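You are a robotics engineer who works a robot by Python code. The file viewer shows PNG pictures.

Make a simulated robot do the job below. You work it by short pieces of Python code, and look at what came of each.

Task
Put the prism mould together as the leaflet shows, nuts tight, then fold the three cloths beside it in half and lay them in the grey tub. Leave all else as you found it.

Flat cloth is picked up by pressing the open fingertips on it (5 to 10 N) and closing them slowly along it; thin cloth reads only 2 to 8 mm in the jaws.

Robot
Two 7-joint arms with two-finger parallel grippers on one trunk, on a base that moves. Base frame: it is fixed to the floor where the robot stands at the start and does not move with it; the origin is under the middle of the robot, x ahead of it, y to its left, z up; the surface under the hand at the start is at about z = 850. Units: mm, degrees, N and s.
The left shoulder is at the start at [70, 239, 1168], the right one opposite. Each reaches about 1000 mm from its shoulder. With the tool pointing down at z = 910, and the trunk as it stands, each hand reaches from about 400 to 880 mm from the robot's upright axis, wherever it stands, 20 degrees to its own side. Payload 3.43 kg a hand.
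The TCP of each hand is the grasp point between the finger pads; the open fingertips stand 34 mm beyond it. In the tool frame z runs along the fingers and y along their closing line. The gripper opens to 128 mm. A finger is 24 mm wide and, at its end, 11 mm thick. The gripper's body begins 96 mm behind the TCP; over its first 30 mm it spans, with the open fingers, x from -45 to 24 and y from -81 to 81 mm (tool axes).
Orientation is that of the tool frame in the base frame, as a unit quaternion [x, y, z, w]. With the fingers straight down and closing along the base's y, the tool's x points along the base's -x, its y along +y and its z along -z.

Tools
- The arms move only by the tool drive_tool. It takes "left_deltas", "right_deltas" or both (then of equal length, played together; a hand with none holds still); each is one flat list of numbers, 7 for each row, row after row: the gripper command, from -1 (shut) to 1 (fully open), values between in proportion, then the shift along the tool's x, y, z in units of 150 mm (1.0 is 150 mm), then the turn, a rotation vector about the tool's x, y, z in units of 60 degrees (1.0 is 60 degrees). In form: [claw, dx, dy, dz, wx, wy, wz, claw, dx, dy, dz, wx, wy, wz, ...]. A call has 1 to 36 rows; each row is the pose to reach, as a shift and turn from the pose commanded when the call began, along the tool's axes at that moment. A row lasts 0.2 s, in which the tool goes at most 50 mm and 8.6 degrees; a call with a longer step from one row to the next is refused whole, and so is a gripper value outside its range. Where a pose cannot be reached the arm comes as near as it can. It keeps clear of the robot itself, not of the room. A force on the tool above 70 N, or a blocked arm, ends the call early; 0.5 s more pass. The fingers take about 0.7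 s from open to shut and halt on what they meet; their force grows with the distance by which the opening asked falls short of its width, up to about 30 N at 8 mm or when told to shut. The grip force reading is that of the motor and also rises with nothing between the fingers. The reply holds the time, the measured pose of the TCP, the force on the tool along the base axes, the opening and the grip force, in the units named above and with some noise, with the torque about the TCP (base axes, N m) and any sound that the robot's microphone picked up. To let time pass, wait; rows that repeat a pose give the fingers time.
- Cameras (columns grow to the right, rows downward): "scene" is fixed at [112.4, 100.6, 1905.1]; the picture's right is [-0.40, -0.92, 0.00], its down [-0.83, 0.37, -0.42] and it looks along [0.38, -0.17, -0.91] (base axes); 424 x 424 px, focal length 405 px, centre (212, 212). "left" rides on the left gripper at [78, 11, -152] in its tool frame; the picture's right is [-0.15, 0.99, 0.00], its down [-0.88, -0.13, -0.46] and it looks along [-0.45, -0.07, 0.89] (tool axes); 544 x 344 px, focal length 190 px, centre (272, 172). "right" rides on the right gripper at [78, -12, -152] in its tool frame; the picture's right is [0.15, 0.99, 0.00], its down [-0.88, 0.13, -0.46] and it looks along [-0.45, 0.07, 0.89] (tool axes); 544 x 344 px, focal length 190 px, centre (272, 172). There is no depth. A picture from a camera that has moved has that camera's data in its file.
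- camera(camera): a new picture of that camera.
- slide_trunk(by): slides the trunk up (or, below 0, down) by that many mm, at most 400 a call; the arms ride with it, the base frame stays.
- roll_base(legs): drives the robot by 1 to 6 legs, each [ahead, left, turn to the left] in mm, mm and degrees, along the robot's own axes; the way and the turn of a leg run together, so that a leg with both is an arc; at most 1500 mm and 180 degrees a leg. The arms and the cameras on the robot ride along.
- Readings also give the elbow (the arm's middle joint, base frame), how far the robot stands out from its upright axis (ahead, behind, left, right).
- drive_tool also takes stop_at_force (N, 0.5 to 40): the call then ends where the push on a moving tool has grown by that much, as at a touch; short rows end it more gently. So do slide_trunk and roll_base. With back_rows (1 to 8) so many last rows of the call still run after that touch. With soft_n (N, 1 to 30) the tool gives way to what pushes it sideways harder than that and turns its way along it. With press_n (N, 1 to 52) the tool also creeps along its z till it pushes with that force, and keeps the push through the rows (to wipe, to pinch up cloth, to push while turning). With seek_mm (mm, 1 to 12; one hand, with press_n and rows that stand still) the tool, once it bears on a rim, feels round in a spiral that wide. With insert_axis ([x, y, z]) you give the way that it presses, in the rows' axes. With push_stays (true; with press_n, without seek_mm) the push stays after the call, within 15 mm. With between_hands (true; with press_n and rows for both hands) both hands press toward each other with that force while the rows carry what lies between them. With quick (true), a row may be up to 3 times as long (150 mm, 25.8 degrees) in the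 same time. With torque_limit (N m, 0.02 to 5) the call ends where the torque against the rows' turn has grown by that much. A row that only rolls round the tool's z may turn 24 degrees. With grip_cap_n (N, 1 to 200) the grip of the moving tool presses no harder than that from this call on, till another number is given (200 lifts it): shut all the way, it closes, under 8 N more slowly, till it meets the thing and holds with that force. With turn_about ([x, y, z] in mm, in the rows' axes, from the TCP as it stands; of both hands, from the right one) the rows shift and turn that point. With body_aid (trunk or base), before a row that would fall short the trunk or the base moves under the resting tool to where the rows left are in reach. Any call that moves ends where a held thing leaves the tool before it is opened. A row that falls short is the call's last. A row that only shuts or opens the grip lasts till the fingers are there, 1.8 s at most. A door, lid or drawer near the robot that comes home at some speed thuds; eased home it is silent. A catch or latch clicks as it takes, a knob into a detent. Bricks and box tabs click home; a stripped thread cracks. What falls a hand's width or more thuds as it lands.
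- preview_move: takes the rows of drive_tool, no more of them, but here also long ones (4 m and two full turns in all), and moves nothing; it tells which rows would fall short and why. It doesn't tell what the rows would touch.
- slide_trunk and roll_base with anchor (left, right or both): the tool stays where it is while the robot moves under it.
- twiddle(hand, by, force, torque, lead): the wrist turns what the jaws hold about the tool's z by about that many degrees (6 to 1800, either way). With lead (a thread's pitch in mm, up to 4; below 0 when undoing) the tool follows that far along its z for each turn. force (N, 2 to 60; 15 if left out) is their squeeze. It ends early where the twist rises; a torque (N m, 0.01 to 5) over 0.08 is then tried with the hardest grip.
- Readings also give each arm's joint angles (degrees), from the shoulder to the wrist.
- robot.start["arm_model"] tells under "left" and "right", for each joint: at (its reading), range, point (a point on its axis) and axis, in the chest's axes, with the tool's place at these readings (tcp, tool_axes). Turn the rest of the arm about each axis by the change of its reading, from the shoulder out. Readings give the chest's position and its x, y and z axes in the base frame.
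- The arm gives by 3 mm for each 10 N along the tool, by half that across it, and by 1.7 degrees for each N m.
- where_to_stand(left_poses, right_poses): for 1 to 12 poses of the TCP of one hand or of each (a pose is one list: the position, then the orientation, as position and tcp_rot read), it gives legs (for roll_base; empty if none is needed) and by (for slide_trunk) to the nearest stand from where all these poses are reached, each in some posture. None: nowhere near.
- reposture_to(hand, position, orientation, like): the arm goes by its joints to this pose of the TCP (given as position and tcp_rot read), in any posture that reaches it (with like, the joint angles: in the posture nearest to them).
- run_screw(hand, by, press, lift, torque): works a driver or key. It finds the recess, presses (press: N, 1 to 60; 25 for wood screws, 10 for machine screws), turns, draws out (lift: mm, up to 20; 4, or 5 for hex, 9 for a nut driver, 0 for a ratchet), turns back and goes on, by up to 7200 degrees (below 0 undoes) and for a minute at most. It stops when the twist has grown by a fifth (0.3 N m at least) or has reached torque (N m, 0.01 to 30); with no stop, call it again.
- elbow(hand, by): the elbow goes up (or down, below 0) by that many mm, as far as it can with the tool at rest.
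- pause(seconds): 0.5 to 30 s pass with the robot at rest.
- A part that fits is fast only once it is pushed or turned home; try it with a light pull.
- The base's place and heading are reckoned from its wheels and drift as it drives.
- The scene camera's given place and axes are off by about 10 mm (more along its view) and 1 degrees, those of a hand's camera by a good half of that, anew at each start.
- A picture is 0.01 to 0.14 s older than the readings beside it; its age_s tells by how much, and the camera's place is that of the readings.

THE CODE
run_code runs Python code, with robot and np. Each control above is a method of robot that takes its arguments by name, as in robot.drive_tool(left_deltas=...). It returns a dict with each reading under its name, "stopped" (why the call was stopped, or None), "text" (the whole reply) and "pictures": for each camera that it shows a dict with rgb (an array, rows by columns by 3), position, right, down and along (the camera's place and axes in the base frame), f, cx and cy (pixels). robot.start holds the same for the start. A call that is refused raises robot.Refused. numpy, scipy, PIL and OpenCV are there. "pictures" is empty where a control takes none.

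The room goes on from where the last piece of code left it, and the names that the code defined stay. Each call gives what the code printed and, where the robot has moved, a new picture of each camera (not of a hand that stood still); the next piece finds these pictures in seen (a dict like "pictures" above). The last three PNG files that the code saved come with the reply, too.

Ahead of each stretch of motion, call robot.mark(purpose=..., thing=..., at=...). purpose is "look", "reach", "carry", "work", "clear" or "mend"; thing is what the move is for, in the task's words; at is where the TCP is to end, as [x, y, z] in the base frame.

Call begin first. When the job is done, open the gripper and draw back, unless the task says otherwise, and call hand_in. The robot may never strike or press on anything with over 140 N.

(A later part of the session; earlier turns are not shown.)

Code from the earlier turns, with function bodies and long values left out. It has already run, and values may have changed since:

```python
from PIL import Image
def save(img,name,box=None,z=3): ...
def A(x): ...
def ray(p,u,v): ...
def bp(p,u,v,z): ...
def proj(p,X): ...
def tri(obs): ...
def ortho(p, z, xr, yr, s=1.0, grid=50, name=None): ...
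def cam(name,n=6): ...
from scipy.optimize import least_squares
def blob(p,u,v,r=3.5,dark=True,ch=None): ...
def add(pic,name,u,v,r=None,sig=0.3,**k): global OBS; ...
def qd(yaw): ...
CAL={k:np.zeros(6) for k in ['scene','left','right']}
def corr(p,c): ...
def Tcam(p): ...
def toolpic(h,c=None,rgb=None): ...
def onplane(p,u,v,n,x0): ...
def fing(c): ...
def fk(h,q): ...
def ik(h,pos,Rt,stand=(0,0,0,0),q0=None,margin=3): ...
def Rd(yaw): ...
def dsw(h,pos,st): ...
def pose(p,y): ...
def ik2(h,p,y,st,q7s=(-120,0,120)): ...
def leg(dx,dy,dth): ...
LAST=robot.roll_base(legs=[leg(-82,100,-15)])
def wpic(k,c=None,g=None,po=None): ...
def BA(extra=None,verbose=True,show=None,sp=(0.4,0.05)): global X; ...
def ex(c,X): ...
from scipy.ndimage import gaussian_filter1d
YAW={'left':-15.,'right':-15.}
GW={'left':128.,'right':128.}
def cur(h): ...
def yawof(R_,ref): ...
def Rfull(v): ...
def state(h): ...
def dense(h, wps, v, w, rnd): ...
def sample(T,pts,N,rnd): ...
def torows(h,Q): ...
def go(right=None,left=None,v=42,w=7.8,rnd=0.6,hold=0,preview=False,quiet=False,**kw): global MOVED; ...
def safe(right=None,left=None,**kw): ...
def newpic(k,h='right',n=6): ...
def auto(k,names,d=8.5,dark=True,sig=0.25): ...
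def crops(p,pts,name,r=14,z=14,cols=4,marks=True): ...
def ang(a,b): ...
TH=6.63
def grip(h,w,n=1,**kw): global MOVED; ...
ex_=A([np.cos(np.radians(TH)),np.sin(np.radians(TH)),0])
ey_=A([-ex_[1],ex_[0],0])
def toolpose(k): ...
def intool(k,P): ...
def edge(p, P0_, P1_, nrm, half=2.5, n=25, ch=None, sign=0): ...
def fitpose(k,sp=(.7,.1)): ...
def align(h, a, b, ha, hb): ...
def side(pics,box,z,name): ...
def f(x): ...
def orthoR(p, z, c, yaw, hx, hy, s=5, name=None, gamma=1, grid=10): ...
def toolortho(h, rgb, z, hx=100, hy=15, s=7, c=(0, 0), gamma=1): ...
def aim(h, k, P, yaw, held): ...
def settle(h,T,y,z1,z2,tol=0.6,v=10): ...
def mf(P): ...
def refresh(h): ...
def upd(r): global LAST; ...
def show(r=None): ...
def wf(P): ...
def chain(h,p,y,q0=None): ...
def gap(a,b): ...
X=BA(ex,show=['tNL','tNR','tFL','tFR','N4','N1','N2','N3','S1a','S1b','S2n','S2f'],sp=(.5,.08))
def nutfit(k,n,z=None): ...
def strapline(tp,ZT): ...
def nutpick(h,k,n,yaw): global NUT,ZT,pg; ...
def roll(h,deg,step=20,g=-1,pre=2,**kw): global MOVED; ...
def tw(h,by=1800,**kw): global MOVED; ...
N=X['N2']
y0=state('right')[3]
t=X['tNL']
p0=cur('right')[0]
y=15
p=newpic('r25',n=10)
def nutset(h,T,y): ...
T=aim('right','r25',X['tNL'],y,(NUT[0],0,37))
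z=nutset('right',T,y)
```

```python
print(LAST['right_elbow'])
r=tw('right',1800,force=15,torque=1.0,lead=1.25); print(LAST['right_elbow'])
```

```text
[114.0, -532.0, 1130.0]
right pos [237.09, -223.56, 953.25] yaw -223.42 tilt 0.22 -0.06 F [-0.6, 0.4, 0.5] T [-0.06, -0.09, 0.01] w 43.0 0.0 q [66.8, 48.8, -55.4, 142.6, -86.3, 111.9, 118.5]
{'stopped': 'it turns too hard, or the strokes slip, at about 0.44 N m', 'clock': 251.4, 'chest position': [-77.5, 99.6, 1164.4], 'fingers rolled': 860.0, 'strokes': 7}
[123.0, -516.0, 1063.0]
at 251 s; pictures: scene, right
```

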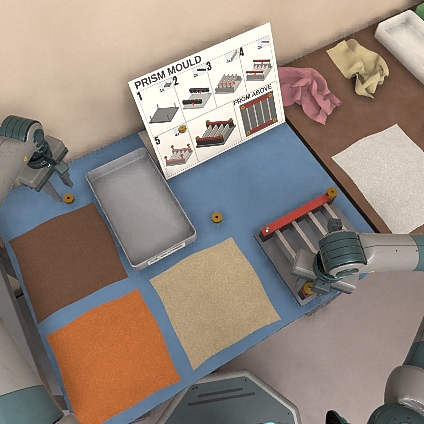

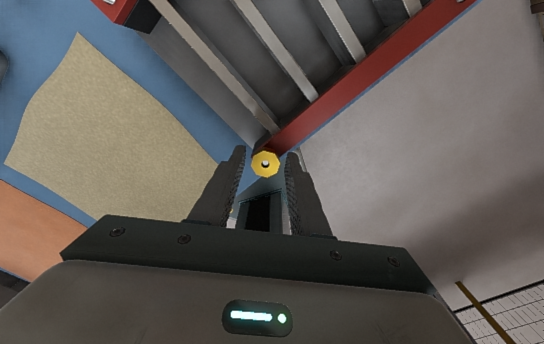

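```python
def nutfit2(p,c):
    from scipy.ndimage import map_coordinates
    c=A(c); rgb=p['rgb'].astype(float); g=rgb[...,1]*1.0+rgb[...,0]*.5-1.5*rgb[...,2]
    th=np.radians(np.arange(0,360,3)); rr=np.arange(10,18,.05); R_=[]
    for t in th:
        uv=proj(p,c+rr[:,None]*A([np.cos(t),np.sin(t),0])); pr=map_coordinates(g,[uv[:,1]-.5,uv[:,0]-.5],order=3)
        R_.append(rr[np.argmin(gaussian_filter1d(pr,6,order=1,mode='nearest'))])
    R_=A(R_); pts=np.stack([R_*np.cos(th),R_*np.sin(th)],1)
    def f(x):
        d=pts-x[:2]; a=np.radians(x[2]+45*np.arange(8)); return (d@np.stack([np.cos(a),np.sin(a)])).max(1)-x[3]
    s=min((least_squares(f,[0,0,a0,13],loss='soft_l1',f_scale=.15) for a0 in(0,11,22,33)),key=lambda s:s.cost)
    return np.round([s.x[0],s.x[1],s.x[2]%45,2*s.x[3]],2)
p=newpic('r26',n=10); c=X['tNL'].copy(); c[2]=932.5
print(nutfit2(p,c),state('right')[3]%45)
orthoR(p,932.5,c,0,25,25,16,'a.png');
```

```text
[-0.47 -0.06 39.26 28.45] 1.5793675600685049
at 251 s; pictures: a.png
```

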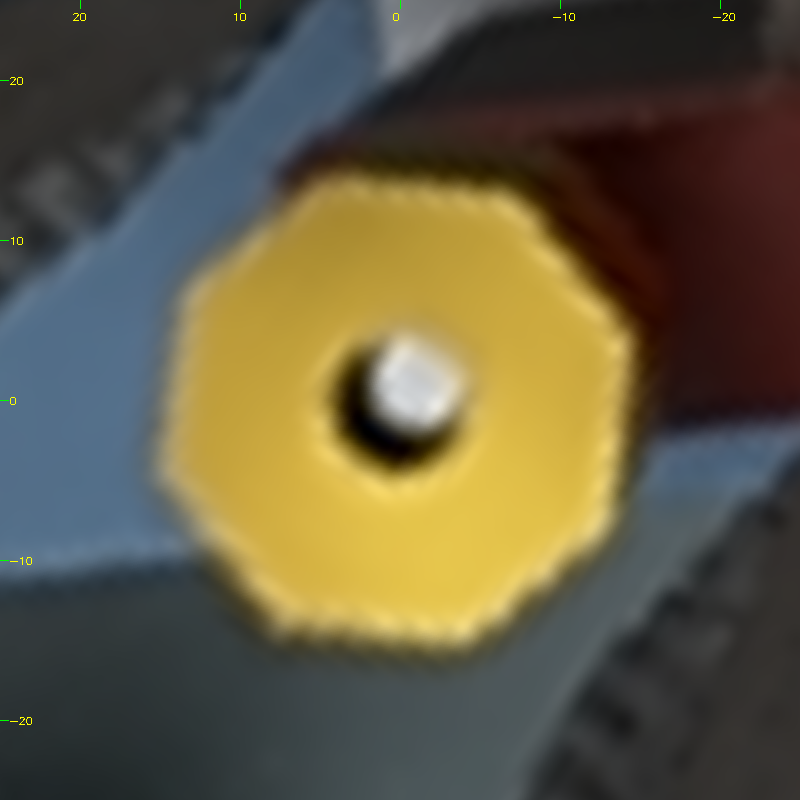

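```python
def finish(h,c,yaw,lim=0.8,deg=75,z=951.5):
    go(**{h:[((c[0],c[1],z),yaw,38)]},rnd=.3,quiet=True)
    grip(h,0)
    return roll(h,deg,step=4,pre=0,torque_limit=lim)
s=state('right')
r=finish('right',s[:2],-185.7)
```

```text
right pos [237.06, -223.92, 951.37] yaw -185.38 tilt -0.14 -0.00 F [-0.4, 0.5, 0.2] T [-0.06, -0.01, -0.04] w 27.2 30.4 q [77.9, 52.3, -70.0, 142.7, -86.5, 102.4, 80.0]
{'stopped': None, 'clock': 253.7, 'chest position': [-77.5, 99.5, 1165.0]}
right pos [237.3, -222.92, 951.62] yaw -259.35 tilt -0.14 -0.13 F [0.5, -0.1, 2.6] T [-0.05, 0.17, 0.47] w 28.6 29.7 q [79.6, 52.7, -71.9, 142.7, -86.3, 101.1, 153.9]
{'stopped': None, 'clock': 259.5, 'chest position': [-77.7, 99.6, 1164.2]}
at 259 s; pictures: scene, right
```

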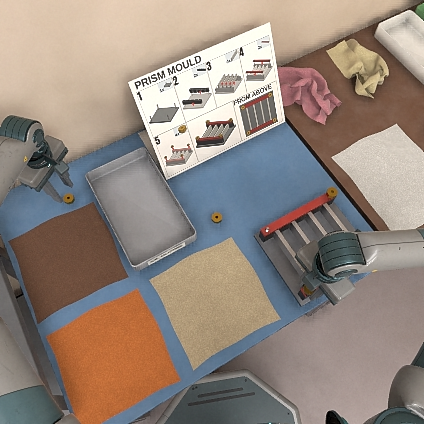

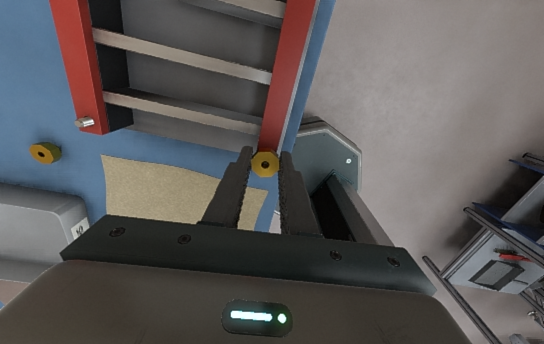

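```python
p=newpic('r27',n=10)
print(nutfit2(p,c),state('right')[3]%45, LAST.get('right_mean force'))
orthoR(p,932.5,c,0,25,25,16,'a.png');
```

```text
[-0.06  0.13 21.04 28.05] 10.65189705149902 None
at 259 s; pictures: a.png
```

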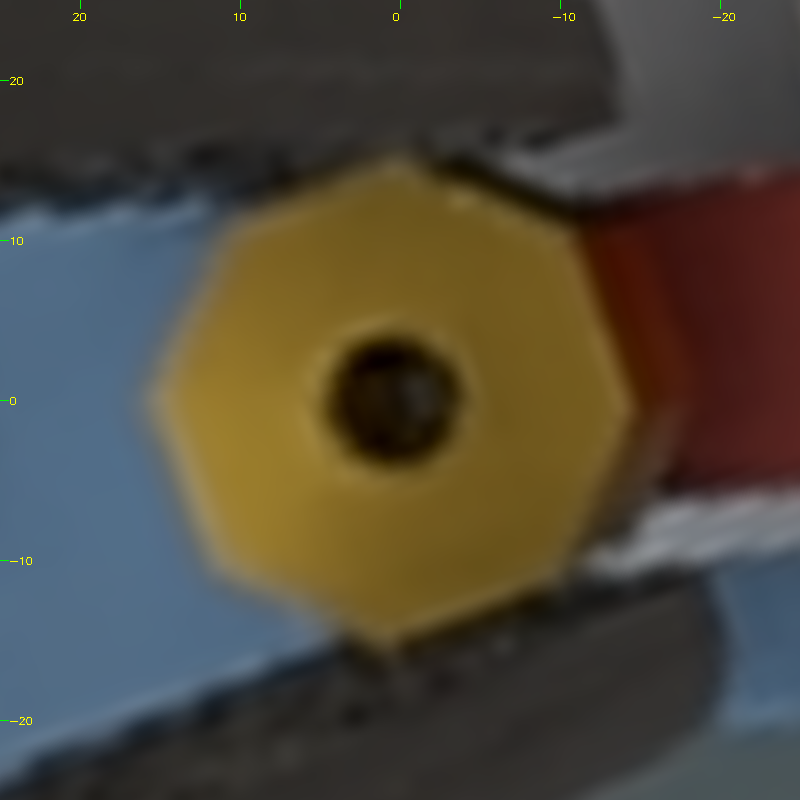

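```python
roll('right',10,step=3.4,pre=0,torque_limit=0.5)
p=newpic('r28',n=10); print(nutfit2(p,c),state('right')[3]%45)
```

```text
right pos [237.51, -222.65, 951.65] yaw -269.87 tilt -0.08 0.02 F [1.2, -0.4, -0.2] T [0.06, 0.24, 0.31] w 29.2 29.5 q [79.6, 52.6, -71.8, 142.6, -86.1, 101.1, 164.4]
{'stopped': None, 'clock': 260.5, 'chest position': [-77.5, 99.5, 1164.1]}
[ 0.05  0.38 21.95 27.78] 0.13146563880695794
at 260 s; pictures: scene, right
```

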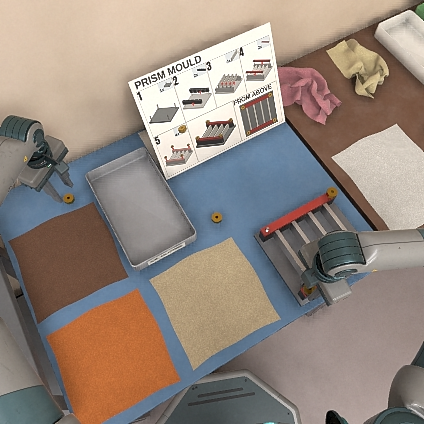

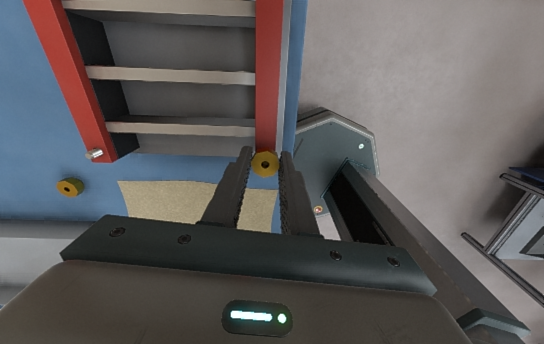

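```python
p0=cur('right')[0]; N=X['N1']; y0=state('right')[3]; print(y0)
robot.mark(purpose='clear',thing='second nut',at=[p0[0],p0[1],985])
grip('right',42)
robot.mark(purpose='reach',thing='third nut',at=[N[0],N[1],886])
pl=cur('left')[0]; N4=X['N4']
safe(right=[((p0[0],p0[1],984),y0+8,42,20),((N[0]-30,N[1]-12,982),-119,42),((N[0],N[1],950),None,None,22),((N[0],N[1],915),None,None,18)],
     left=[((N4[0],N4[1],915),42,42)],w=8.2);
print(LAST['right_elbow'])
p=newpic('r29'); auto('r29',['N1'],7.5); fitpose('r29'); print(intool('r29',X['N1']))
p=newpic('l7','left'); auto('l7',['N4'],7.5); fitpose('l7'); print(intool('l7',X['N4']))
```

```text
-269.86853436119304
right pos [237.49, -223.29, 951.29] yaw -270.39 tilt -0.06 0.07 F [0.4, 0.4, 0.5] T [-0.08, 0.08, 0.01] w 42.1 0.0 q [79.6, 52.8, -71.8, 142.6, -86.2, 101.1, 164.8]
{'stopped': None, 'clock': 261.2, 'chest position': [-77.5, 99.5, 1164.2]}
right pos [523.83, -107.47, 915.28] yaw -118.85 tilt -0.11 0.16 F [0.8, -0.1, 0.5] T [0.03, 0.15, 0.01] w 42.1 0.0 q [83.8, 18.9, -81.7, 88.6, -96.4, 96.2, -7.0]
left pos [746.45, 254.85, 914.23] yaw 42.09 tilt -0.22 -0.12 F [-0.8, 0.7, 1.0] T [-0.11, -0.14, 0.01] w 40.9 0.0 q [95.0, 35.9, -102.6, 60.5, -81.8, 83.1, -99.4]
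{'stopped': None, 'clock': 267.1, 'chest position': [-76.3, 100.3, 1162.7]}
[297.0, -358.0, 1123.0]
N1 [-0.18  0.33]; 
pose corr [ 0.14 -0.26 -0.02  0.02  0.01  0.  ] res [ 0.1 -0.1]
[ 0.1829568  -0.32977681 47.64135063]
N4 [ 0.07 -0.8 ]; 
pose corr [-0.06  0.65  0.05 -0.04 -0.   -0.  ] res [-0.   0.3]
[ 1.28373181  0.1871799  47.07678287]
at 267 s; pictures: scene, right, left
```

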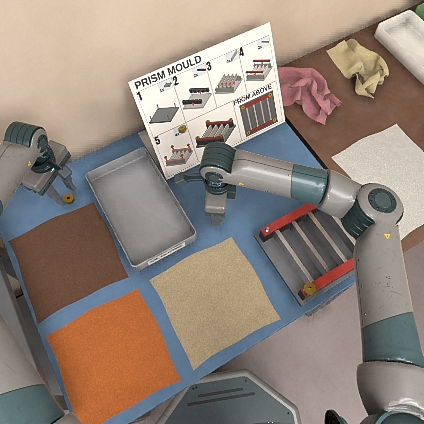

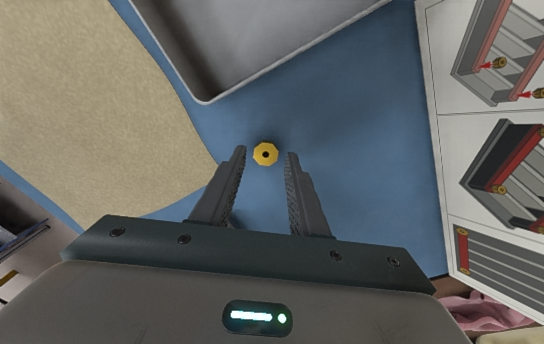

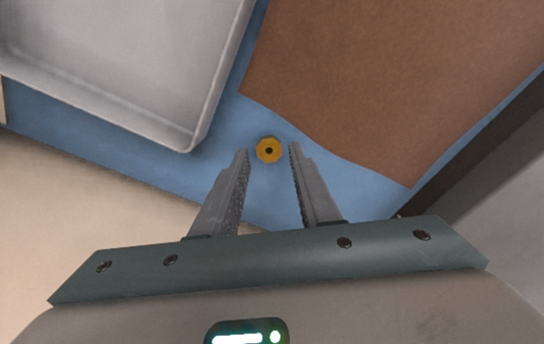

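```python
X=BA(ex,show=['tNL','tNR','tFL','tFR','N4','N1'],sp=(.5,.08))
Tr=aim('right','r29',X['N1'],-119,(0,0,0)); Tl=aim('left','l7',X['N4'],42,(0,0,0)); print(Tr,Tl)
go(right=[((Tr[0],Tr[1],893),-119,None,8),((Tr[0],Tr[1],886.3),None,None,4)],left=[((Tl[0],Tl[1],893),42,None,8),((Tl[0],Tl[1],886.3),None,None,4)],rnd=0,stop_at_force=5)
r=robot.drive_tool(left_deltas=[-1,0,0,0,0,0,0],right_deltas=[-1,0,0,0,0,0,0]); upd(r); GW.update(left=0,right=0); MOVED=['right','left']; show()
NT={}
for h in('right','left'):
    g_=cam(h); zt=cur(h)[0][2]-867.5; u,v=blob(g_,*proj(toolpic(h),(0,0,zt)),6.5); NT[h]=bp(toolpic(h),u,v,zt); print(h,NT[h])
t=X['tNR']; robot.mark(purpose='carry',thing='third nut onto the near right stud',at=[t[0],t[1],956])
p0=cur('right')[0]; pl=cur('left')[0]; y=-10; T=t-Rd(y)@NT['right']
safe(right=[((p0[0],p0[1],925),None,None,25),((p0[0]-30,p0[1]-35,992),-104),((T[0]+9,T[1]+11,990),y,None,38),((T[0],T[1],982),None,None,15),((T[0],T[1],969),None,None,10)],
     left=[((pl[0],pl[1],935),None,None,20),((pl[0]-30,pl[1]-20,990),50),((560,170,992),100)]);
p=newpic('r30',n=10)
crops(p,{**{n:X[n] for n in ['tFL','tNL','tNR']}},'a.png',r=20,z=10)
```

```text
scene [ 9.53  0.47 14.47 -0.12  0.07 -0.23]
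left [ 0.48  0.42  3.48 -0.15  0.39 -0.32]
right [ 7.45 -1.53 -5.29 -0.16 -0.19 -0.02]
{'g0': [0.24, 0.6, 0.21]} {'r24': [0.14, -0.25, -0.22, 0.02, 0.01, 0.0], 'r29': [0.12, -0.12, -0.01, 0.01, 0.01, 0.0], 'l7': [-0.02, 0.24, 0.02, -0.02, -0.0, -0.0]}
N1 [ 523.7 -107.1  867.3] r0(0.0,0.0) l0(-0.0,-0.1) s0(0.2,0.1) l1(-0.1,-0.0) s1(0.2,0.1) r2(0.0,0.0) r3(0.1,0.0) r4(-0.0,0.0) r6(0.0,0.0) l4(-0.0,-0.0) r20(-0.0,0.0) r23(-0.0,-0.1) r24(-0.0,-0.2) r29(0.0,-0.0)
N4 [745.8 254.2 867.2] r0(-0.0,0.0) l0(0.1,0.1) s0(-0.2,-0.1) r1(-0.0,0.0) l2(0.1,-0.1) l3(0.1,-0.0) l6(0.0,0.1) l7(-0.0,0.1)
tFL [ 418.4 -202.9  927.1] r0(0.1,-0.1) s0(-0.2,0.1) r1(0.0,-0.1) l1(0.1,0.1) r2(0.1,-0.1) r4(-0.0,0.0) r7(0.1,-0.2) r11(-0.0,0.0) r18(-0.0,-0.1) r21(-0.2,0.1) r23(0.2,0.2)
tFR [ 442.1 -407.6  927.1] r0(-0.5,0.4) s0(0.1,-0.4) r1(-0.3,0.5) r4(0.4,-0.3) r7(0.0,0.1) r11(0.1,0.1) l5(-0.1,0.1)
tNL [ 237.6 -223.9  927.2] s0(-0.0,-0.0) r1(0.1,0.0) r2(-0.0,0.0) r4(-0.0,-0.0) r7(0.1,-0.2) r11(0.1,-0.1) l5(-0.0,-0.0) r18(-0.0,-0.0) r21(0.0,-0.0)
tNR [ 261.4 -428.6  927.2] s0(-0.4,0.1) r1(0.0,0.3) r7(0.0,-0.0) r11(-0.0,-0.1) l5(0.3,-0.1) r21(-0.0,-0.2)
[ 523.5338234  -107.18053375  867.37527019] [745.53383334 254.03412881 867.10139016]
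right pos [523.26, -107.92, 887.2] yaw -119.25 tilt -0.01 -0.15 F [0.4, 0.6, 0.8] T [-0.1, 0.09, 0.01] w 42.1 0.1 q [81.6, 19.1, -82.8, 88.8, -98.5, 94.0, -6.7]
left pos [745.46, 254.21, 886.94] yaw 42.08 tilt 0.45 0.21 F [-0.3, 0.5, 0.4] T [-0.09, -0.06, 0.0] w 40.9 0.1 q [92.8, 35.3, -103.0, 59.9, -82.6, 81.5, -99.3]
{'stopped': None, 'clock': 268.9, 'chest position': [-76.3, 100.3, 1162.7]}
right pos [523.02, -108.0, 886.76] yaw -119.24 tilt -0.04 -0.10 F [0.8, 0.3, 0.8] T [-0.04, 0.13, 0.01] w 27.2 29.5 q [81.6, 19.1, -82.8, 88.8, -98.5, 94.0, -6.7]
left pos [745.7, 254.25, 886.66] yaw 42.08 tilt 0.43 0.28 F [-0.4, 0.3, 1.7] T [0.02, -0.09, 0.01] w 27.2 30.2 q [92.8, 35.2, -103.0, 59.7, -82.6, 81.6, -99.5]
{'stopped': None, 'clock': 269.5, 'chest position': [-76.4, 100.3, 1162.7]}
right [ 1.30891654 -0.15705272 19.26      ]
left [ 0.48512944  0.25906724 19.16      ]
right pos [264.69, -428.65, 967.23] yaw -10.14 tilt -0.08 -0.05 F [0.0, 1.1, -0.3] T [-0.18, 0.01, 0.0] w 27.2 30.0 q [83.5, 74.6, -75.0, 121.6, -87.1, 98.2, -137.7]
left pos [559.81, 170.78, 991.53] yaw 99.69 tilt -0.46 -0.21 F [0.7, 0.5, -0.1] T [-0.09, 0.12, 0.0] w 27.2 30.3 q [106.8, 42.3, -103.8, 103.4, -78.7, 84.3, -6.4]
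{'stopped': None, 'clock': 274.9, 'chest position': [-78.3, 98.9, 1162.6]}
at 275 s; pictures: scene, right, left, a.png
```

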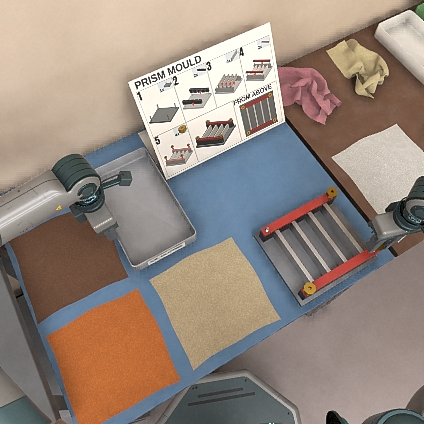

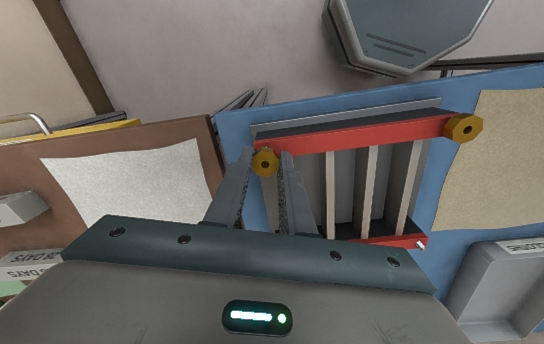

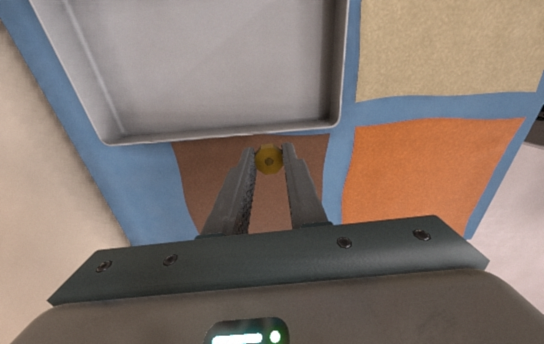

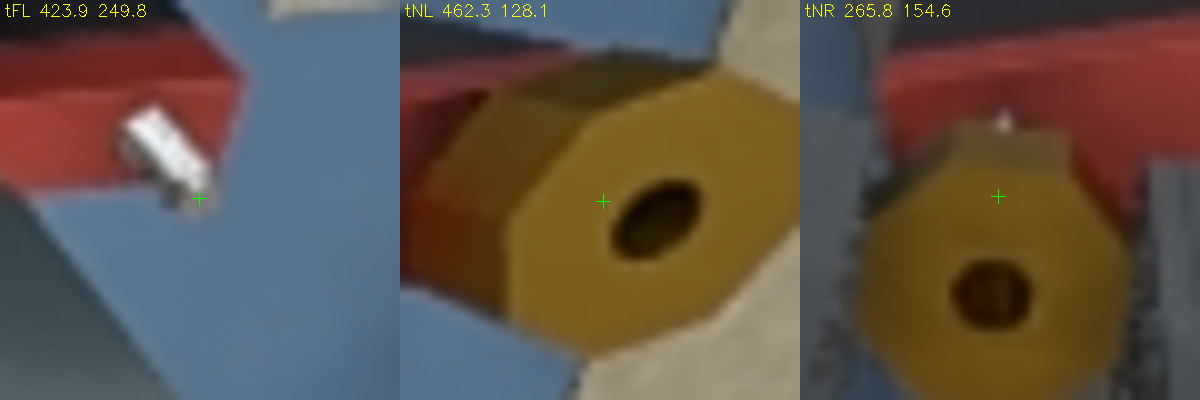

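```python
def zonaxis(p,u,v,c):
    o,d=ray(p,u,v); t=((A(c)[:2]-o[:2])@d[:2])/(d[:2]@d[:2]); P=o+t*d; return round(P[2],2),round(np.linalg.norm(P[:2]-A(c)[:2]),2)
print('nut 2 top',zonaxis(p,467.5,130.0,X['tNL']))
NUT=NT['right']; T=aim('right','r30',X['tNR'],y,(NUT[0],0,37)); print(T)
z=nutset('right',T,y)
if z<958:
    robot.mark(purpose='work',thing='third nut: screw it down tight',at=[T[0],T[1],951.5])
    roll('right',292,press_n=5,torque_limit=0.4,turn_about=[float(NUT[0]),0,0])
```

```text
nut 2 top (np.float64(933.36), np.float64(0.39))
[ 262.64390388 -428.80372276  964.15760668]
err [-0.03  0.31]
right pos [262.42, -428.79, 956.69] yaw -10.14 tilt 0.13 0.05 F [0.7, 1.5, 0.9] T [0.04, 0.11, 0.02] w 27.2 30.1 q [82.2, 75.0, -75.3, 121.8, -87.9, 96.9, -137.9]
{'stopped': "stopped in row 8 (right hand): the force on the tool changed by as much as was asked; the commanded pose now lies on the row's line, as far along as the tool got", 'clock': 277.7, 'chest position': [-78.4, 99.2, 1162.5]}
right pos [261.7, -427.5, 955.55] yaw -301.97 tilt -0.18 -0.21 F [3.5, -1.4, 1.6] T [-0.13, 0.24, 0.03] w 27.2 29.5 q [74.5, 74.3, -66.2, 122.2, -89.2, 99.5, 154.2]
{'stopped': None, 'clock': 282.1, 'chest position': [-78.1, 99.0, 1162.6]}
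at 282 s; pictures: scene, right
```

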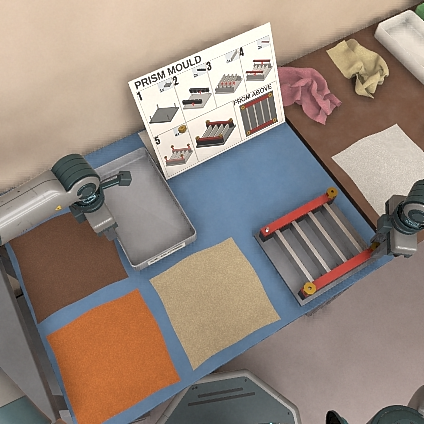

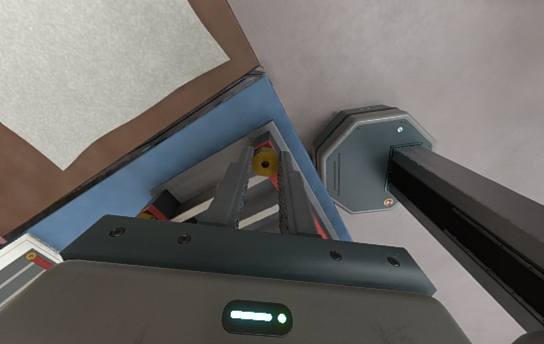

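```python
def back(h,deg=315,shift=(0,0,0),w=38):
    global MOVED
    g=w/64-1; s=list(A(shift)/150); n=int(np.ceil(deg/22.6))
    rows=([g]+s+[0,0,0])*2
    for i in range(1,n+1): rows+=[g]+s+[0,0,-deg*i/n/60]
    y0=state(h)[3]
    r=robot.drive_tool(**{h+'_deltas':[float(x) for x in rows]}); upd(r); MOVED=[h]; GW[h]=w
    YAW[h]=yawof(cur(h)[1],y0+deg); show(); return r
def stroke(h,c,deg=315,lim=0.45):
    p0,R0=cur(h); d=R0.T@(A([c[0],c[1],p0[2]])-p0); d[2]=0
    if np.linalg.norm(d)<.5: d*=0
    back(h,deg,d); grip(h,0)
    return roll(h,deg,pre=0,press_n=3,torque_limit=lim)
r=stroke('right',X['tNR'])
if not r['stopped']: r=stroke('right',X['tNR'])
```

```text
right pos [261.36, -428.46, 953.67] yaw 12.90 tilt 0.22 -0.15 F [0.0, -0.2, -0.4] T [0.03, 0.01, 0.01] w 38.2 0.0 q [71.7, 74.3, -63.8, 122.1, -89.7, 99.4, -161.0]
{'stopped': None, 'clock': 285.9, 'chest position': [-78.4, 98.9, 1166.1]}
right pos [261.42, -428.53, 953.55] yaw 12.90 tilt 0.23 -0.14 F [0.6, 0.5, -0.4] T [0.05, 0.02, -0.01] w 27.2 30.1 q [71.6, 74.4, -63.8, 122.1, -89.7, 99.3, -161.1]
{'stopped': None, 'clock': 286.5, 'chest position': [-78.3, 99.1, 1166.1]}
right pos [261.28, -428.37, 952.51] yaw -302.14 tilt -0.02 -0.31 F [4.3, 0.2, 2.7] T [-0.25, 0.27, 0.02] w 27.2 29.7 q [64.6, 73.2, -55.5, 122.2, -91.0, 102.0, 154.0]
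{'stopped': None, 'clock': 290.9, 'chest position': [-78.1, 99.2, 1166.1]}
right pos [261.66, -429.16, 950.73] yaw 12.82 tilt 0.29 -0.18 F [0.5, 1.0, 0.6] T [-0.18, 0.11, -0.02] w 38.2 0.0 q [63.7, 73.1, -54.5, 122.0, -91.0, 102.0, -161.2]
{'stopped': None, 'clock': 295.8, 'chest position': [-78.4, 98.9, 1166.0]}
right pos [261.46, -428.57, 950.7] yaw 12.86 tilt 0.31 -0.15 F [1.7, -0.1, 1.1] T [-0.2, 0.13, -0.01] w 27.2 29.7 q [63.7, 73.1, -54.5, 122.1, -90.9, 102.0, -161.1]
{'stopped': None, 'clock': 296.3, 'chest position': [-78.2, 98.8, 1166.0]}
right pos [261.43, -428.27, 950.24] yaw -277.10 tilt -0.01 -0.15 F [1.3, 1.1, 0.6] T [0.09, 0.19, -0.06] w 27.2 30.0 q [58.1, 71.5, -47.5, 122.1, -92.2, 105.0, 128.9]
{'stopped': 'stopped in row 16 (right hand): the torque grew by the amount asked; the commanded pose is now the measured one', 'clock': 301.1, 'chest position': [-78.2, 99.2, 1165.9]}
at 301 s; pictures: scene, right
```

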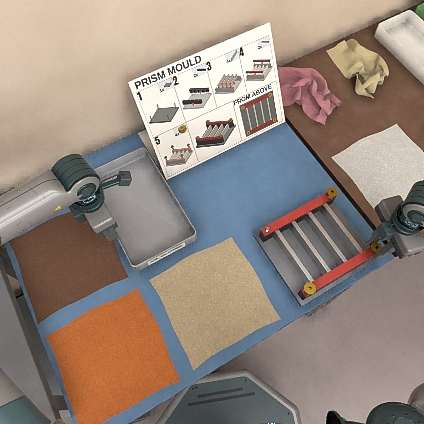

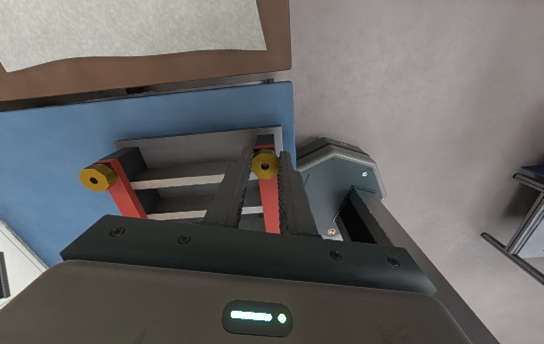

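```python
c=X['tNR'].copy(); c[2]=932.5
p=newpic('r31',n=8); print(nutfit2(p,c),state('right')[3]%45,LAST['right_elbow'])
roll('right',18,step=3,pre=0,torque_limit=0.8)
p=newpic('r32',n=8); print(nutfit2(p,c),state('right')[3]%45)
c1=X['tFR'].copy(); c1[2]=932.5; u,v=blob(p,*proj(p,c1),6); print('nut 1 top',zonaxis(p,u,v,c1))
```

```text
[ 0.1   0.76 36.87 27.96] 37.90260131320895 [-36.1, -571.0, 1101.0]
right pos [261.27, -428.25, 950.18] yaw -294.58 tilt -0.10 -0.13 F [1.0, 2.2, 0.1] T [-0.14, 0.3, 0.09] w 27.2 29.7 q [57.8, 71.5, -47.1, 122.2, -92.3, 105.2, 146.4]
{'stopped': None, 'clock': 302.7, 'chest position': [-78.1, 99.1, 1166.0]}
[ 0.07  0.62 20.17 27.53] 20.416783508220362
nut 1 top (np.float64(930.95), np.float64(0.59))
at 303 s; pictures: scene, right
```

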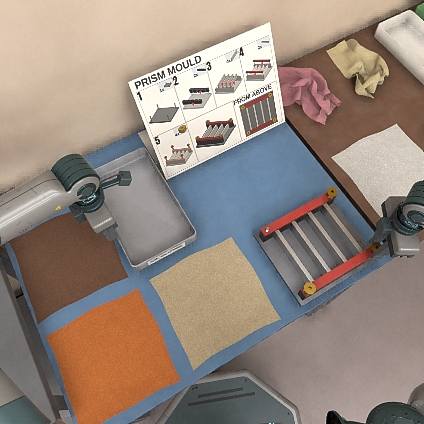

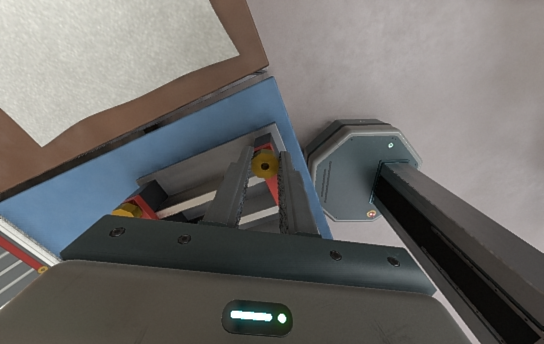

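```python
def roll2(h,deg,step=20,lead=1.25,**kw):
    global MOVED
    n=int(np.ceil(abs(deg)/step)); rows=[]
    for i in range(1,n+1): rows+=[-1,0,0,lead*deg*i/n/360/150,0,0,deg*i/n/60]
    y0=state(h)[3]; q0=LAST[h+'_joint angles'][6]
    r=robot.drive_tool(**{h+'_deltas':rows},**kw); upd(r); MOVED=[h]
    dq=LAST[h+'_joint angles'][6]-q0; YAW[h]=yawof(cur(h)[1],y0+(-dq if h=='right' else dq)); show(); return r
back('right',270,(0,0,-2.8)); grip('right',0)
r=roll2('right',280,step=8.4,torque_limit=0.5)
p=newpic('r33',n=8); print(nutfit2(p,c),state('right')[3]%45)
```

```text
right pos [262.42, -429.81, 952.43] yaw -24.78 tilt -0.20 0.01 F [0.1, 0.2, 0.3] T [-0.03, 0.02, -0.01] w 38.2 0.1 q [60.8, 72.0, -50.4, 122.0, -91.6, 104.3, -123.3]
{'stopped': None, 'clock': 306.0, 'chest position': [-78.3, 99.0, 1165.4]}
right pos [262.78, -429.17, 952.45] yaw -24.73 tilt -0.09 -0.05 F [3.2, 0.3, 0.4] T [-0.01, 0.0, -0.01] w 27.2 30.1 q [60.8, 72.1, -50.3, 122.1, -91.6, 104.2, -123.3]
{'stopped': None, 'clock': 306.5, 'chest position': [-77.9, 98.9, 1165.5]}
right pos [260.57, -427.95, 951.79] yaw -220.47 tilt -0.08 -0.26 F [1.2, 2.7, -0.1] T [-0.16, 0.02, -0.53] w 27.4 30.2 q [57.2, 71.3, -46.3, 122.3, -92.5, 105.5, 72.4]
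{'stopped': 'stopped in row 25 (right hand): the torque grew by the amount asked; the commanded pose is now the measured one', 'clock': 312.1, 'chest position': [-78.2, 99.2, 1167.3]}
[-0.03  0.21  5.57 28.42] 4.530964417836287
at 312 s; pictures: scene, right
```

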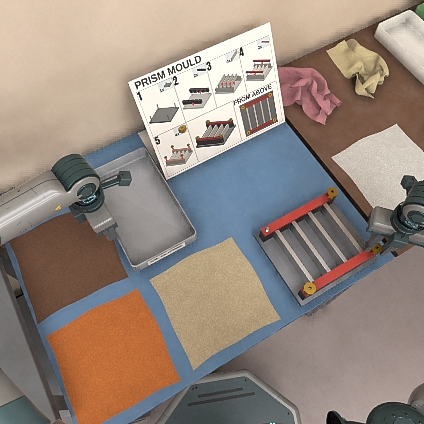

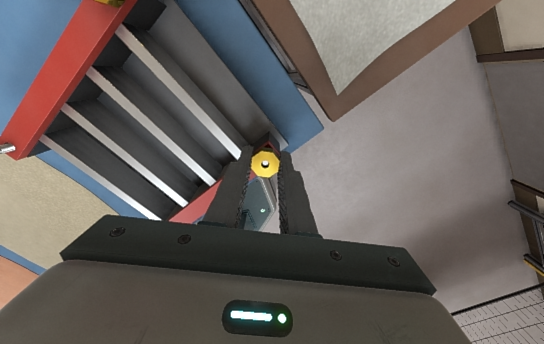

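```python
for i in range(3):
    roll2('right',12,step=3,lead=0)
    p=newpic('r34',n=8); f=nutfit2(p,c); lag=(f[2]-state('right')[3]+22.5)%45-22.5; print(f,lag)
    if lag>4: break
```

```text
right pos [260.21, -427.39, 951.93] yaw -230.18 tilt 0.08 -0.19 F [1.0, 1.6, 0.2] T [-0.04, 0.05, 0.6] w 27.7 29.8 q [57.0, 71.2, -46.0, 122.3, -92.3, 105.6, 82.1]
{'stopped': None, 'clock': 313.3, 'chest position': [-78.2, 99.1, 1167.3]}
[-0.37  0.26 43.58 28.36] 3.758058268924799
right pos [260.89, -427.74, 951.84] yaw -242.55 tilt 0.03 -0.05 F [1.0, 1.3, 0.8] T [-0.04, 0.07, 0.39] w 29.0 29.8 q [56.9, 71.0, -45.8, 122.1, -92.4, 105.9, 94.5]
{'stopped': None, 'clock': 314.5, 'chest position': [-78.3, 99.0, 1167.3]}
[-0.07  0.3  44.07 28.24] 16.623761009305838
at 314 s; pictures: scene, right
```

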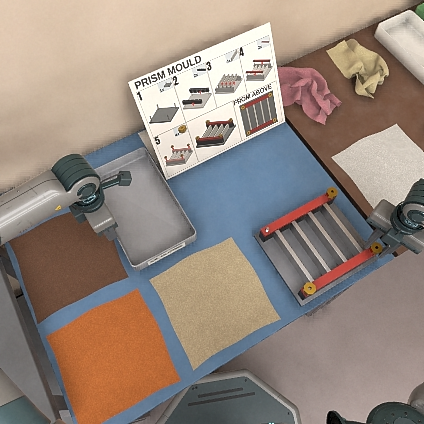

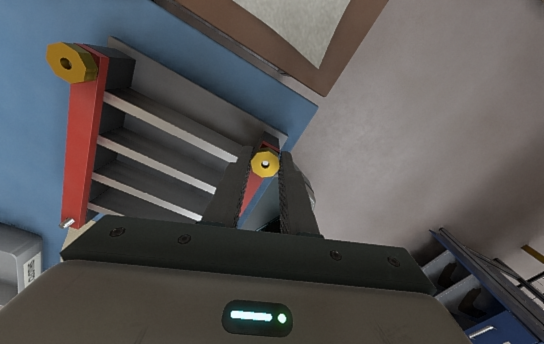

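```python
p=wpic('r34'); u,v=blob(p,*proj(p,c1),8); print('nut 1 top',zonaxis(p,u,v,c1)); f1=nutfit2(p,c1); print(f1)
orthoR(p,932.5,c1,0,25,25,12,'a.png')
p0=cur('right')[0]; y0=state('right')[3]
robot.mark(purpose='clear',thing='third nut',at=[p0[0],p0[1],980])
grip('right',40)
```

```text
nut 1 top (np.float64(933.13), np.float64(0.41))
[ 0.43 -0.22  0.27 27.79]
right pos [260.13, -427.74, 951.64] yaw -243.57 tilt -0.13 -0.47 F [0.7, 0.1, 0.5] T [0.0, 0.13, 0.0] w 40.0 0.0 q [56.7, 71.3, -45.7, 122.6, -92.6, 105.5, 95.6]
{'stopped': None, 'clock': 315.2, 'chest position': [-78.3, 98.9, 1167.3]}
at 315 s; pictures: scene, right, a.png
```

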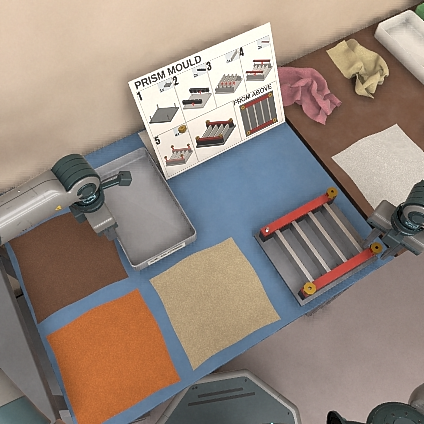

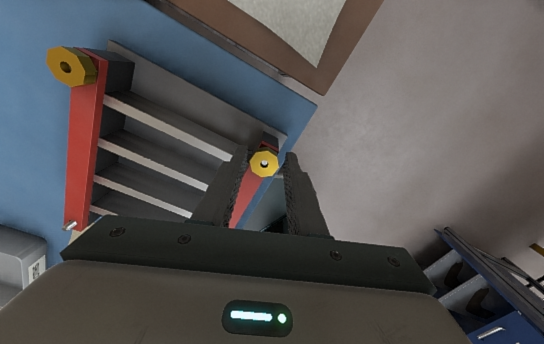

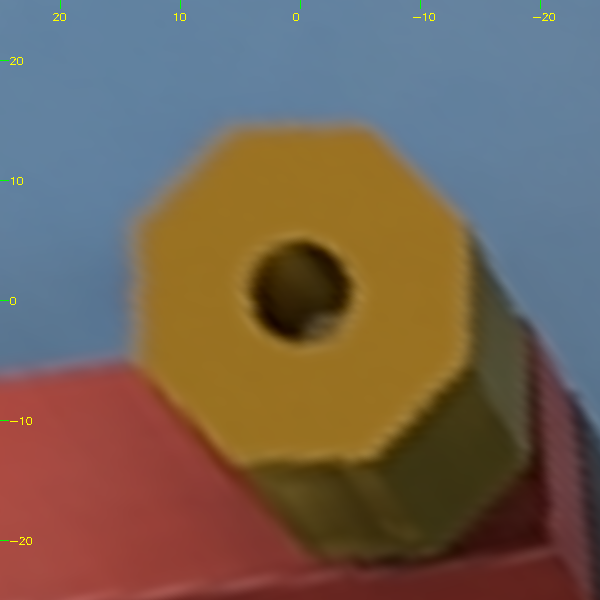

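```python
robot.mark(purpose='reach',thing='first nut, for its last turn',at=[c1[0],c1[1],952])
safe(right=[((p0[0],p0[1],980),y0+6,40,18),((c1[0],c1[1],980),-179.7,40),((c1[0],c1[1],952),None,None,12)]); print(LAST['right_elbow'])
s=state('right'); print(s[:2]-c1[:2])
robot.mark(purpose='work',thing='first nut: last turn',at=[c1[0],c1[1],952])
grip('right',0)
def lastturn(h,c,n=4):
    for i in range(n):
        roll2(h,14,step=3.5,lead=0)
        p=newpic('tmp',h,n=8); f=nutfit2(p,c); lag=(f[2]-state(h)[3]+22.5)%45-22.5; print(f,lag)
        if lag>5: break
lastturn('right',c1)
```

```text
right pos [442.14, -407.27, 951.73] yaw -179.55 tilt -0.11 0.33 F [0.7, 0.0, 0.3] T [0.01, 0.13, 0.01] w 40.0 0.2 q [79.6, 50.3, -70.4, 93.4, -96.3, 102.0, 26.0]
{'stopped': None, 'clock': 318.1, 'chest position': [-77.4, 99.1, 1168.2]}
[130.0, -523.0, 1125.0]
[0.02734   0.2864629]
right pos [442.22, -407.55, 951.5] yaw -179.56 tilt -0.11 0.37 F [0.3, 0.9, -0.3] T [-0.45, 0.07, -0.04] w 27.2 30.0 q [79.6, 50.3, -70.4, 93.3, -96.3, 102.1, 26.0]
{'stopped': None, 'clock': 318.7, 'chest position': [-77.4, 99.1, 1168.2]}
right pos [442.0, -407.39, 951.36] yaw -192.56 tilt 0.09 0.57 F [0.2, -1.6, 1.0] T [-0.09, 0.06, 0.47] w 28.6 30.4 q [79.2, 50.1, -69.8, 93.1, -96.3, 102.5, 38.8]
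{'stopped': None, 'clock': 320.0, 'chest position': [-77.4, 98.9, 1168.2]}
[-0.28  0.23 44.   28.66] 11.563365536932338
at 320 s; pictures: scene, right
```

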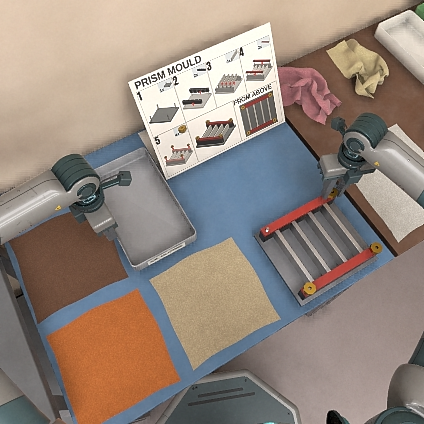

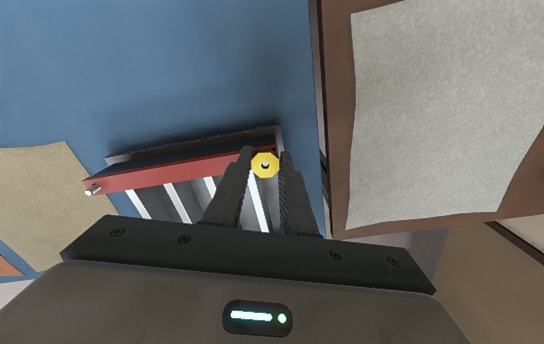

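```python
p0=cur('right')[0]; y0=state('right')[3]
robot.mark(purpose='clear',thing='first nut',at=[410,-475,1010])
grip('right',42)
t=X['tFL']; NUT=NT['left']; y=225; T=t-Rd(y)@NUT
robot.mark(purpose='carry',thing='fourth nut onto the far left stud',at=[t[0],t[1],956])
safe(right=[((p0[0],p0[1],990),y0,42,15),((410,-475,1010),-160,42,14),((410,-475,1010.3),None,None,0.04)],
     left=[((T[0]+5,T[1]+14,992),y),((T[0],T[1],983),None,None,15),((T[0],T[1],969),None,None,10)]);
p=newpic('l8','left',n=10)
crops(p,{'tFL':X['tFL'],**{n:A([X[n][0],X[n][1],932.8]) for n in ['tFR','tNL','tNR']}},'a.png',r=20,z=10)
```

```text
right pos [441.95, -407.46, 951.29] yaw -193.48 tilt -0.08 0.17 F [1.0, 0.5, 0.0] T [-0.09, 0.2, -0.01] w 41.6 0.2 q [79.1, 50.3, -69.8, 93.5, -96.6, 102.2, 39.9]
{'stopped': None, 'clock': 320.5, 'chest position': [-77.5, 99.2, 1168.2]}
right pos [410.26, -475.72, 1010.14] yaw -160.24 tilt 0.35 0.26 F [-0.5, 1.0, -0.1] T [-0.18, -0.06, -0.01] w 41.6 0.1 q [86.5, 56.7, -71.6, 90.7, -91.8, 105.4, -1.2]
left pos [416.18, -202.48, 969.15] yaw 224.79 tilt 0.04 0.02 F [0.4, 0.0, -0.1] T [0.02, 0.1, 0.01] w 27.2 30.0 q [108.8, -7.8, -109.2, 79.4, -66.9, 73.0, 140.2]
{'stopped': None, 'clock': 325.2, 'chest position': [-78.0, 96.9, 1167.1]}
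at 325 s; pictures: scene, right, left, a.png
```

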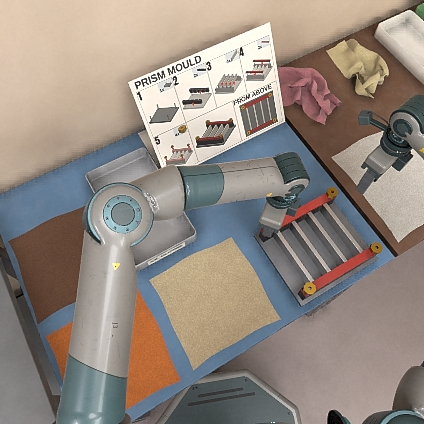

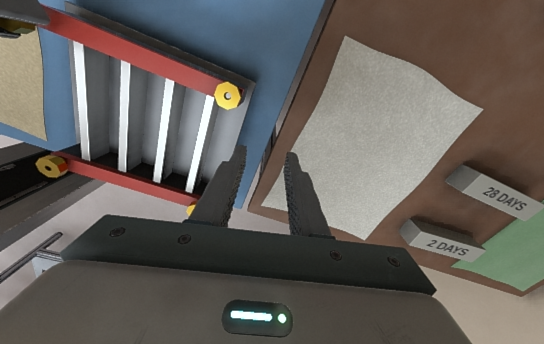

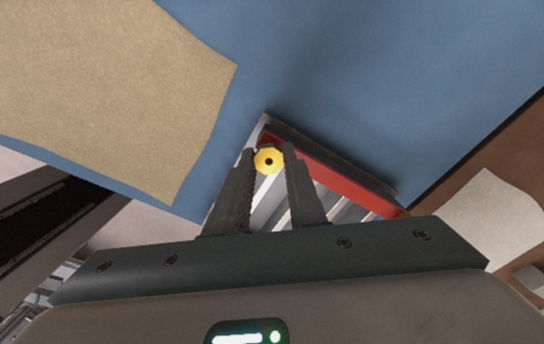

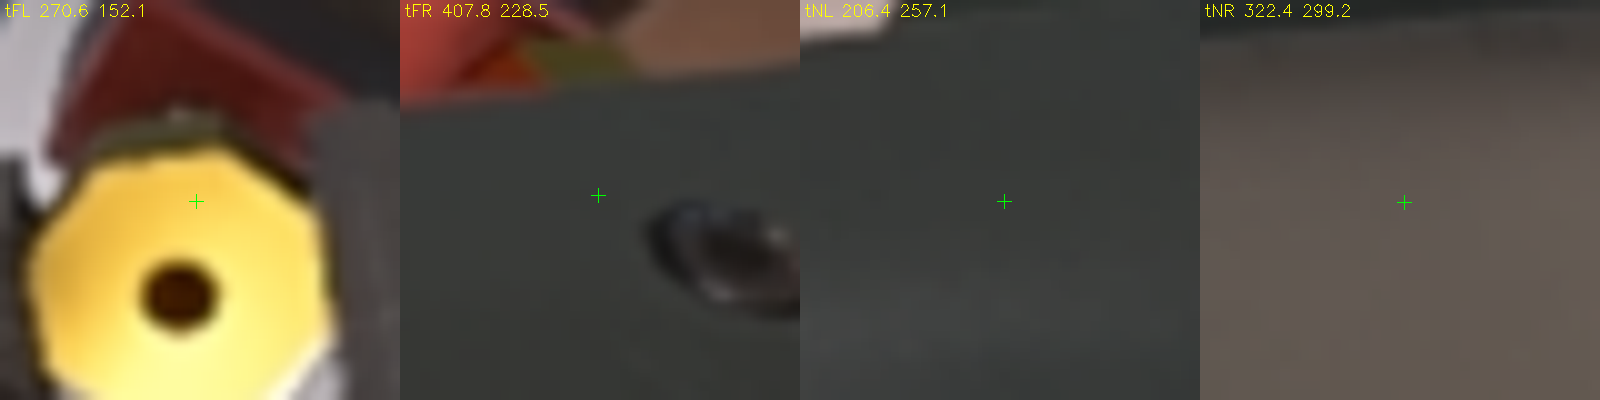

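```python
p=wpic('l8'); c=X['tFL']
Image.fromarray(np.hstack([orthoR(p,914.6,c-ey_*30,TH,25,55,10),])).save('a.png')
P=lambda a,b: A([c[0],c[1],914.6])+ex_*a+ey_*b
print(np.round(edge(p,P(11,8),P(11,-120),ex_,n=12,ch=(1,-.5,-.5),sign=-1),2))
```

```text
[2.25 2.25 1.1  2.15 2.15 2.1  2.05 2.1  2.05 2.05 2.05 2.  ]
at 325 s; pictures: a.png
```

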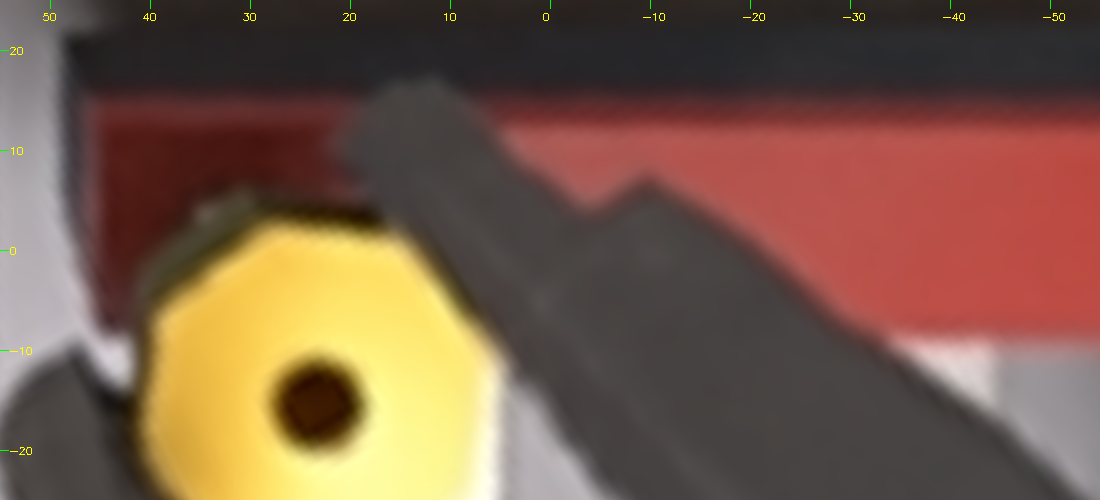

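```python
q=newpic('r35',n=8)
for n in('tFR','tNL'):
    cc=A([X[n][0],X[n][1],932.8]); print(n,nutfit2(q,cc))
print(np.round(edge(q,P(11,-30),P(11,-170),ex_,n=10,ch=(1,-.5,-.5),sign=-1),2)); print(np.round(edge(q,P(-11,-30),P(-11,-170),ex_,n=10,ch=(1,-.5,-.5),sign=1),2))
print('left inner',np.round(edge(p,P(-9,-68),P(-9,-150),ex_,n=10,ch=(1,-.5,-.5),sign=1),2))
print(np.round(fing(CAL),1))
orthoR(q,914.6,c-ey_*100,TH,40,130,6,'a.png');
tp=toolpic('left'); save(p['rgb'],'b.png',(235,110,315,200),12)
```

```text
tFR [-1.200e-01 -4.000e-02  4.481e+01  2.845e+01]
tNL [-1.01  0.84 25.76 29.61]
[0.75 0.8  0.65 0.55 0.55 0.85 0.35 0.6  0.5  0.35]
[ 0.55 -0.15 -0.15  0.1  -0.5  -0.15  0.1   0.3  -0.3  -0.05]
left inner [-0.5  -0.3  -0.55 -0.6  -0.85 -0.35 -0.3  -0.8  -0.85 -1.1 ]
[ 0.3  1.6 -1.2  2.5  0.1  0.4  0.3 -0.  -0.6 -0.1 -1.4 -0.8 -0.7  1.6]
at 325 s; pictures: a.png, b.png
```

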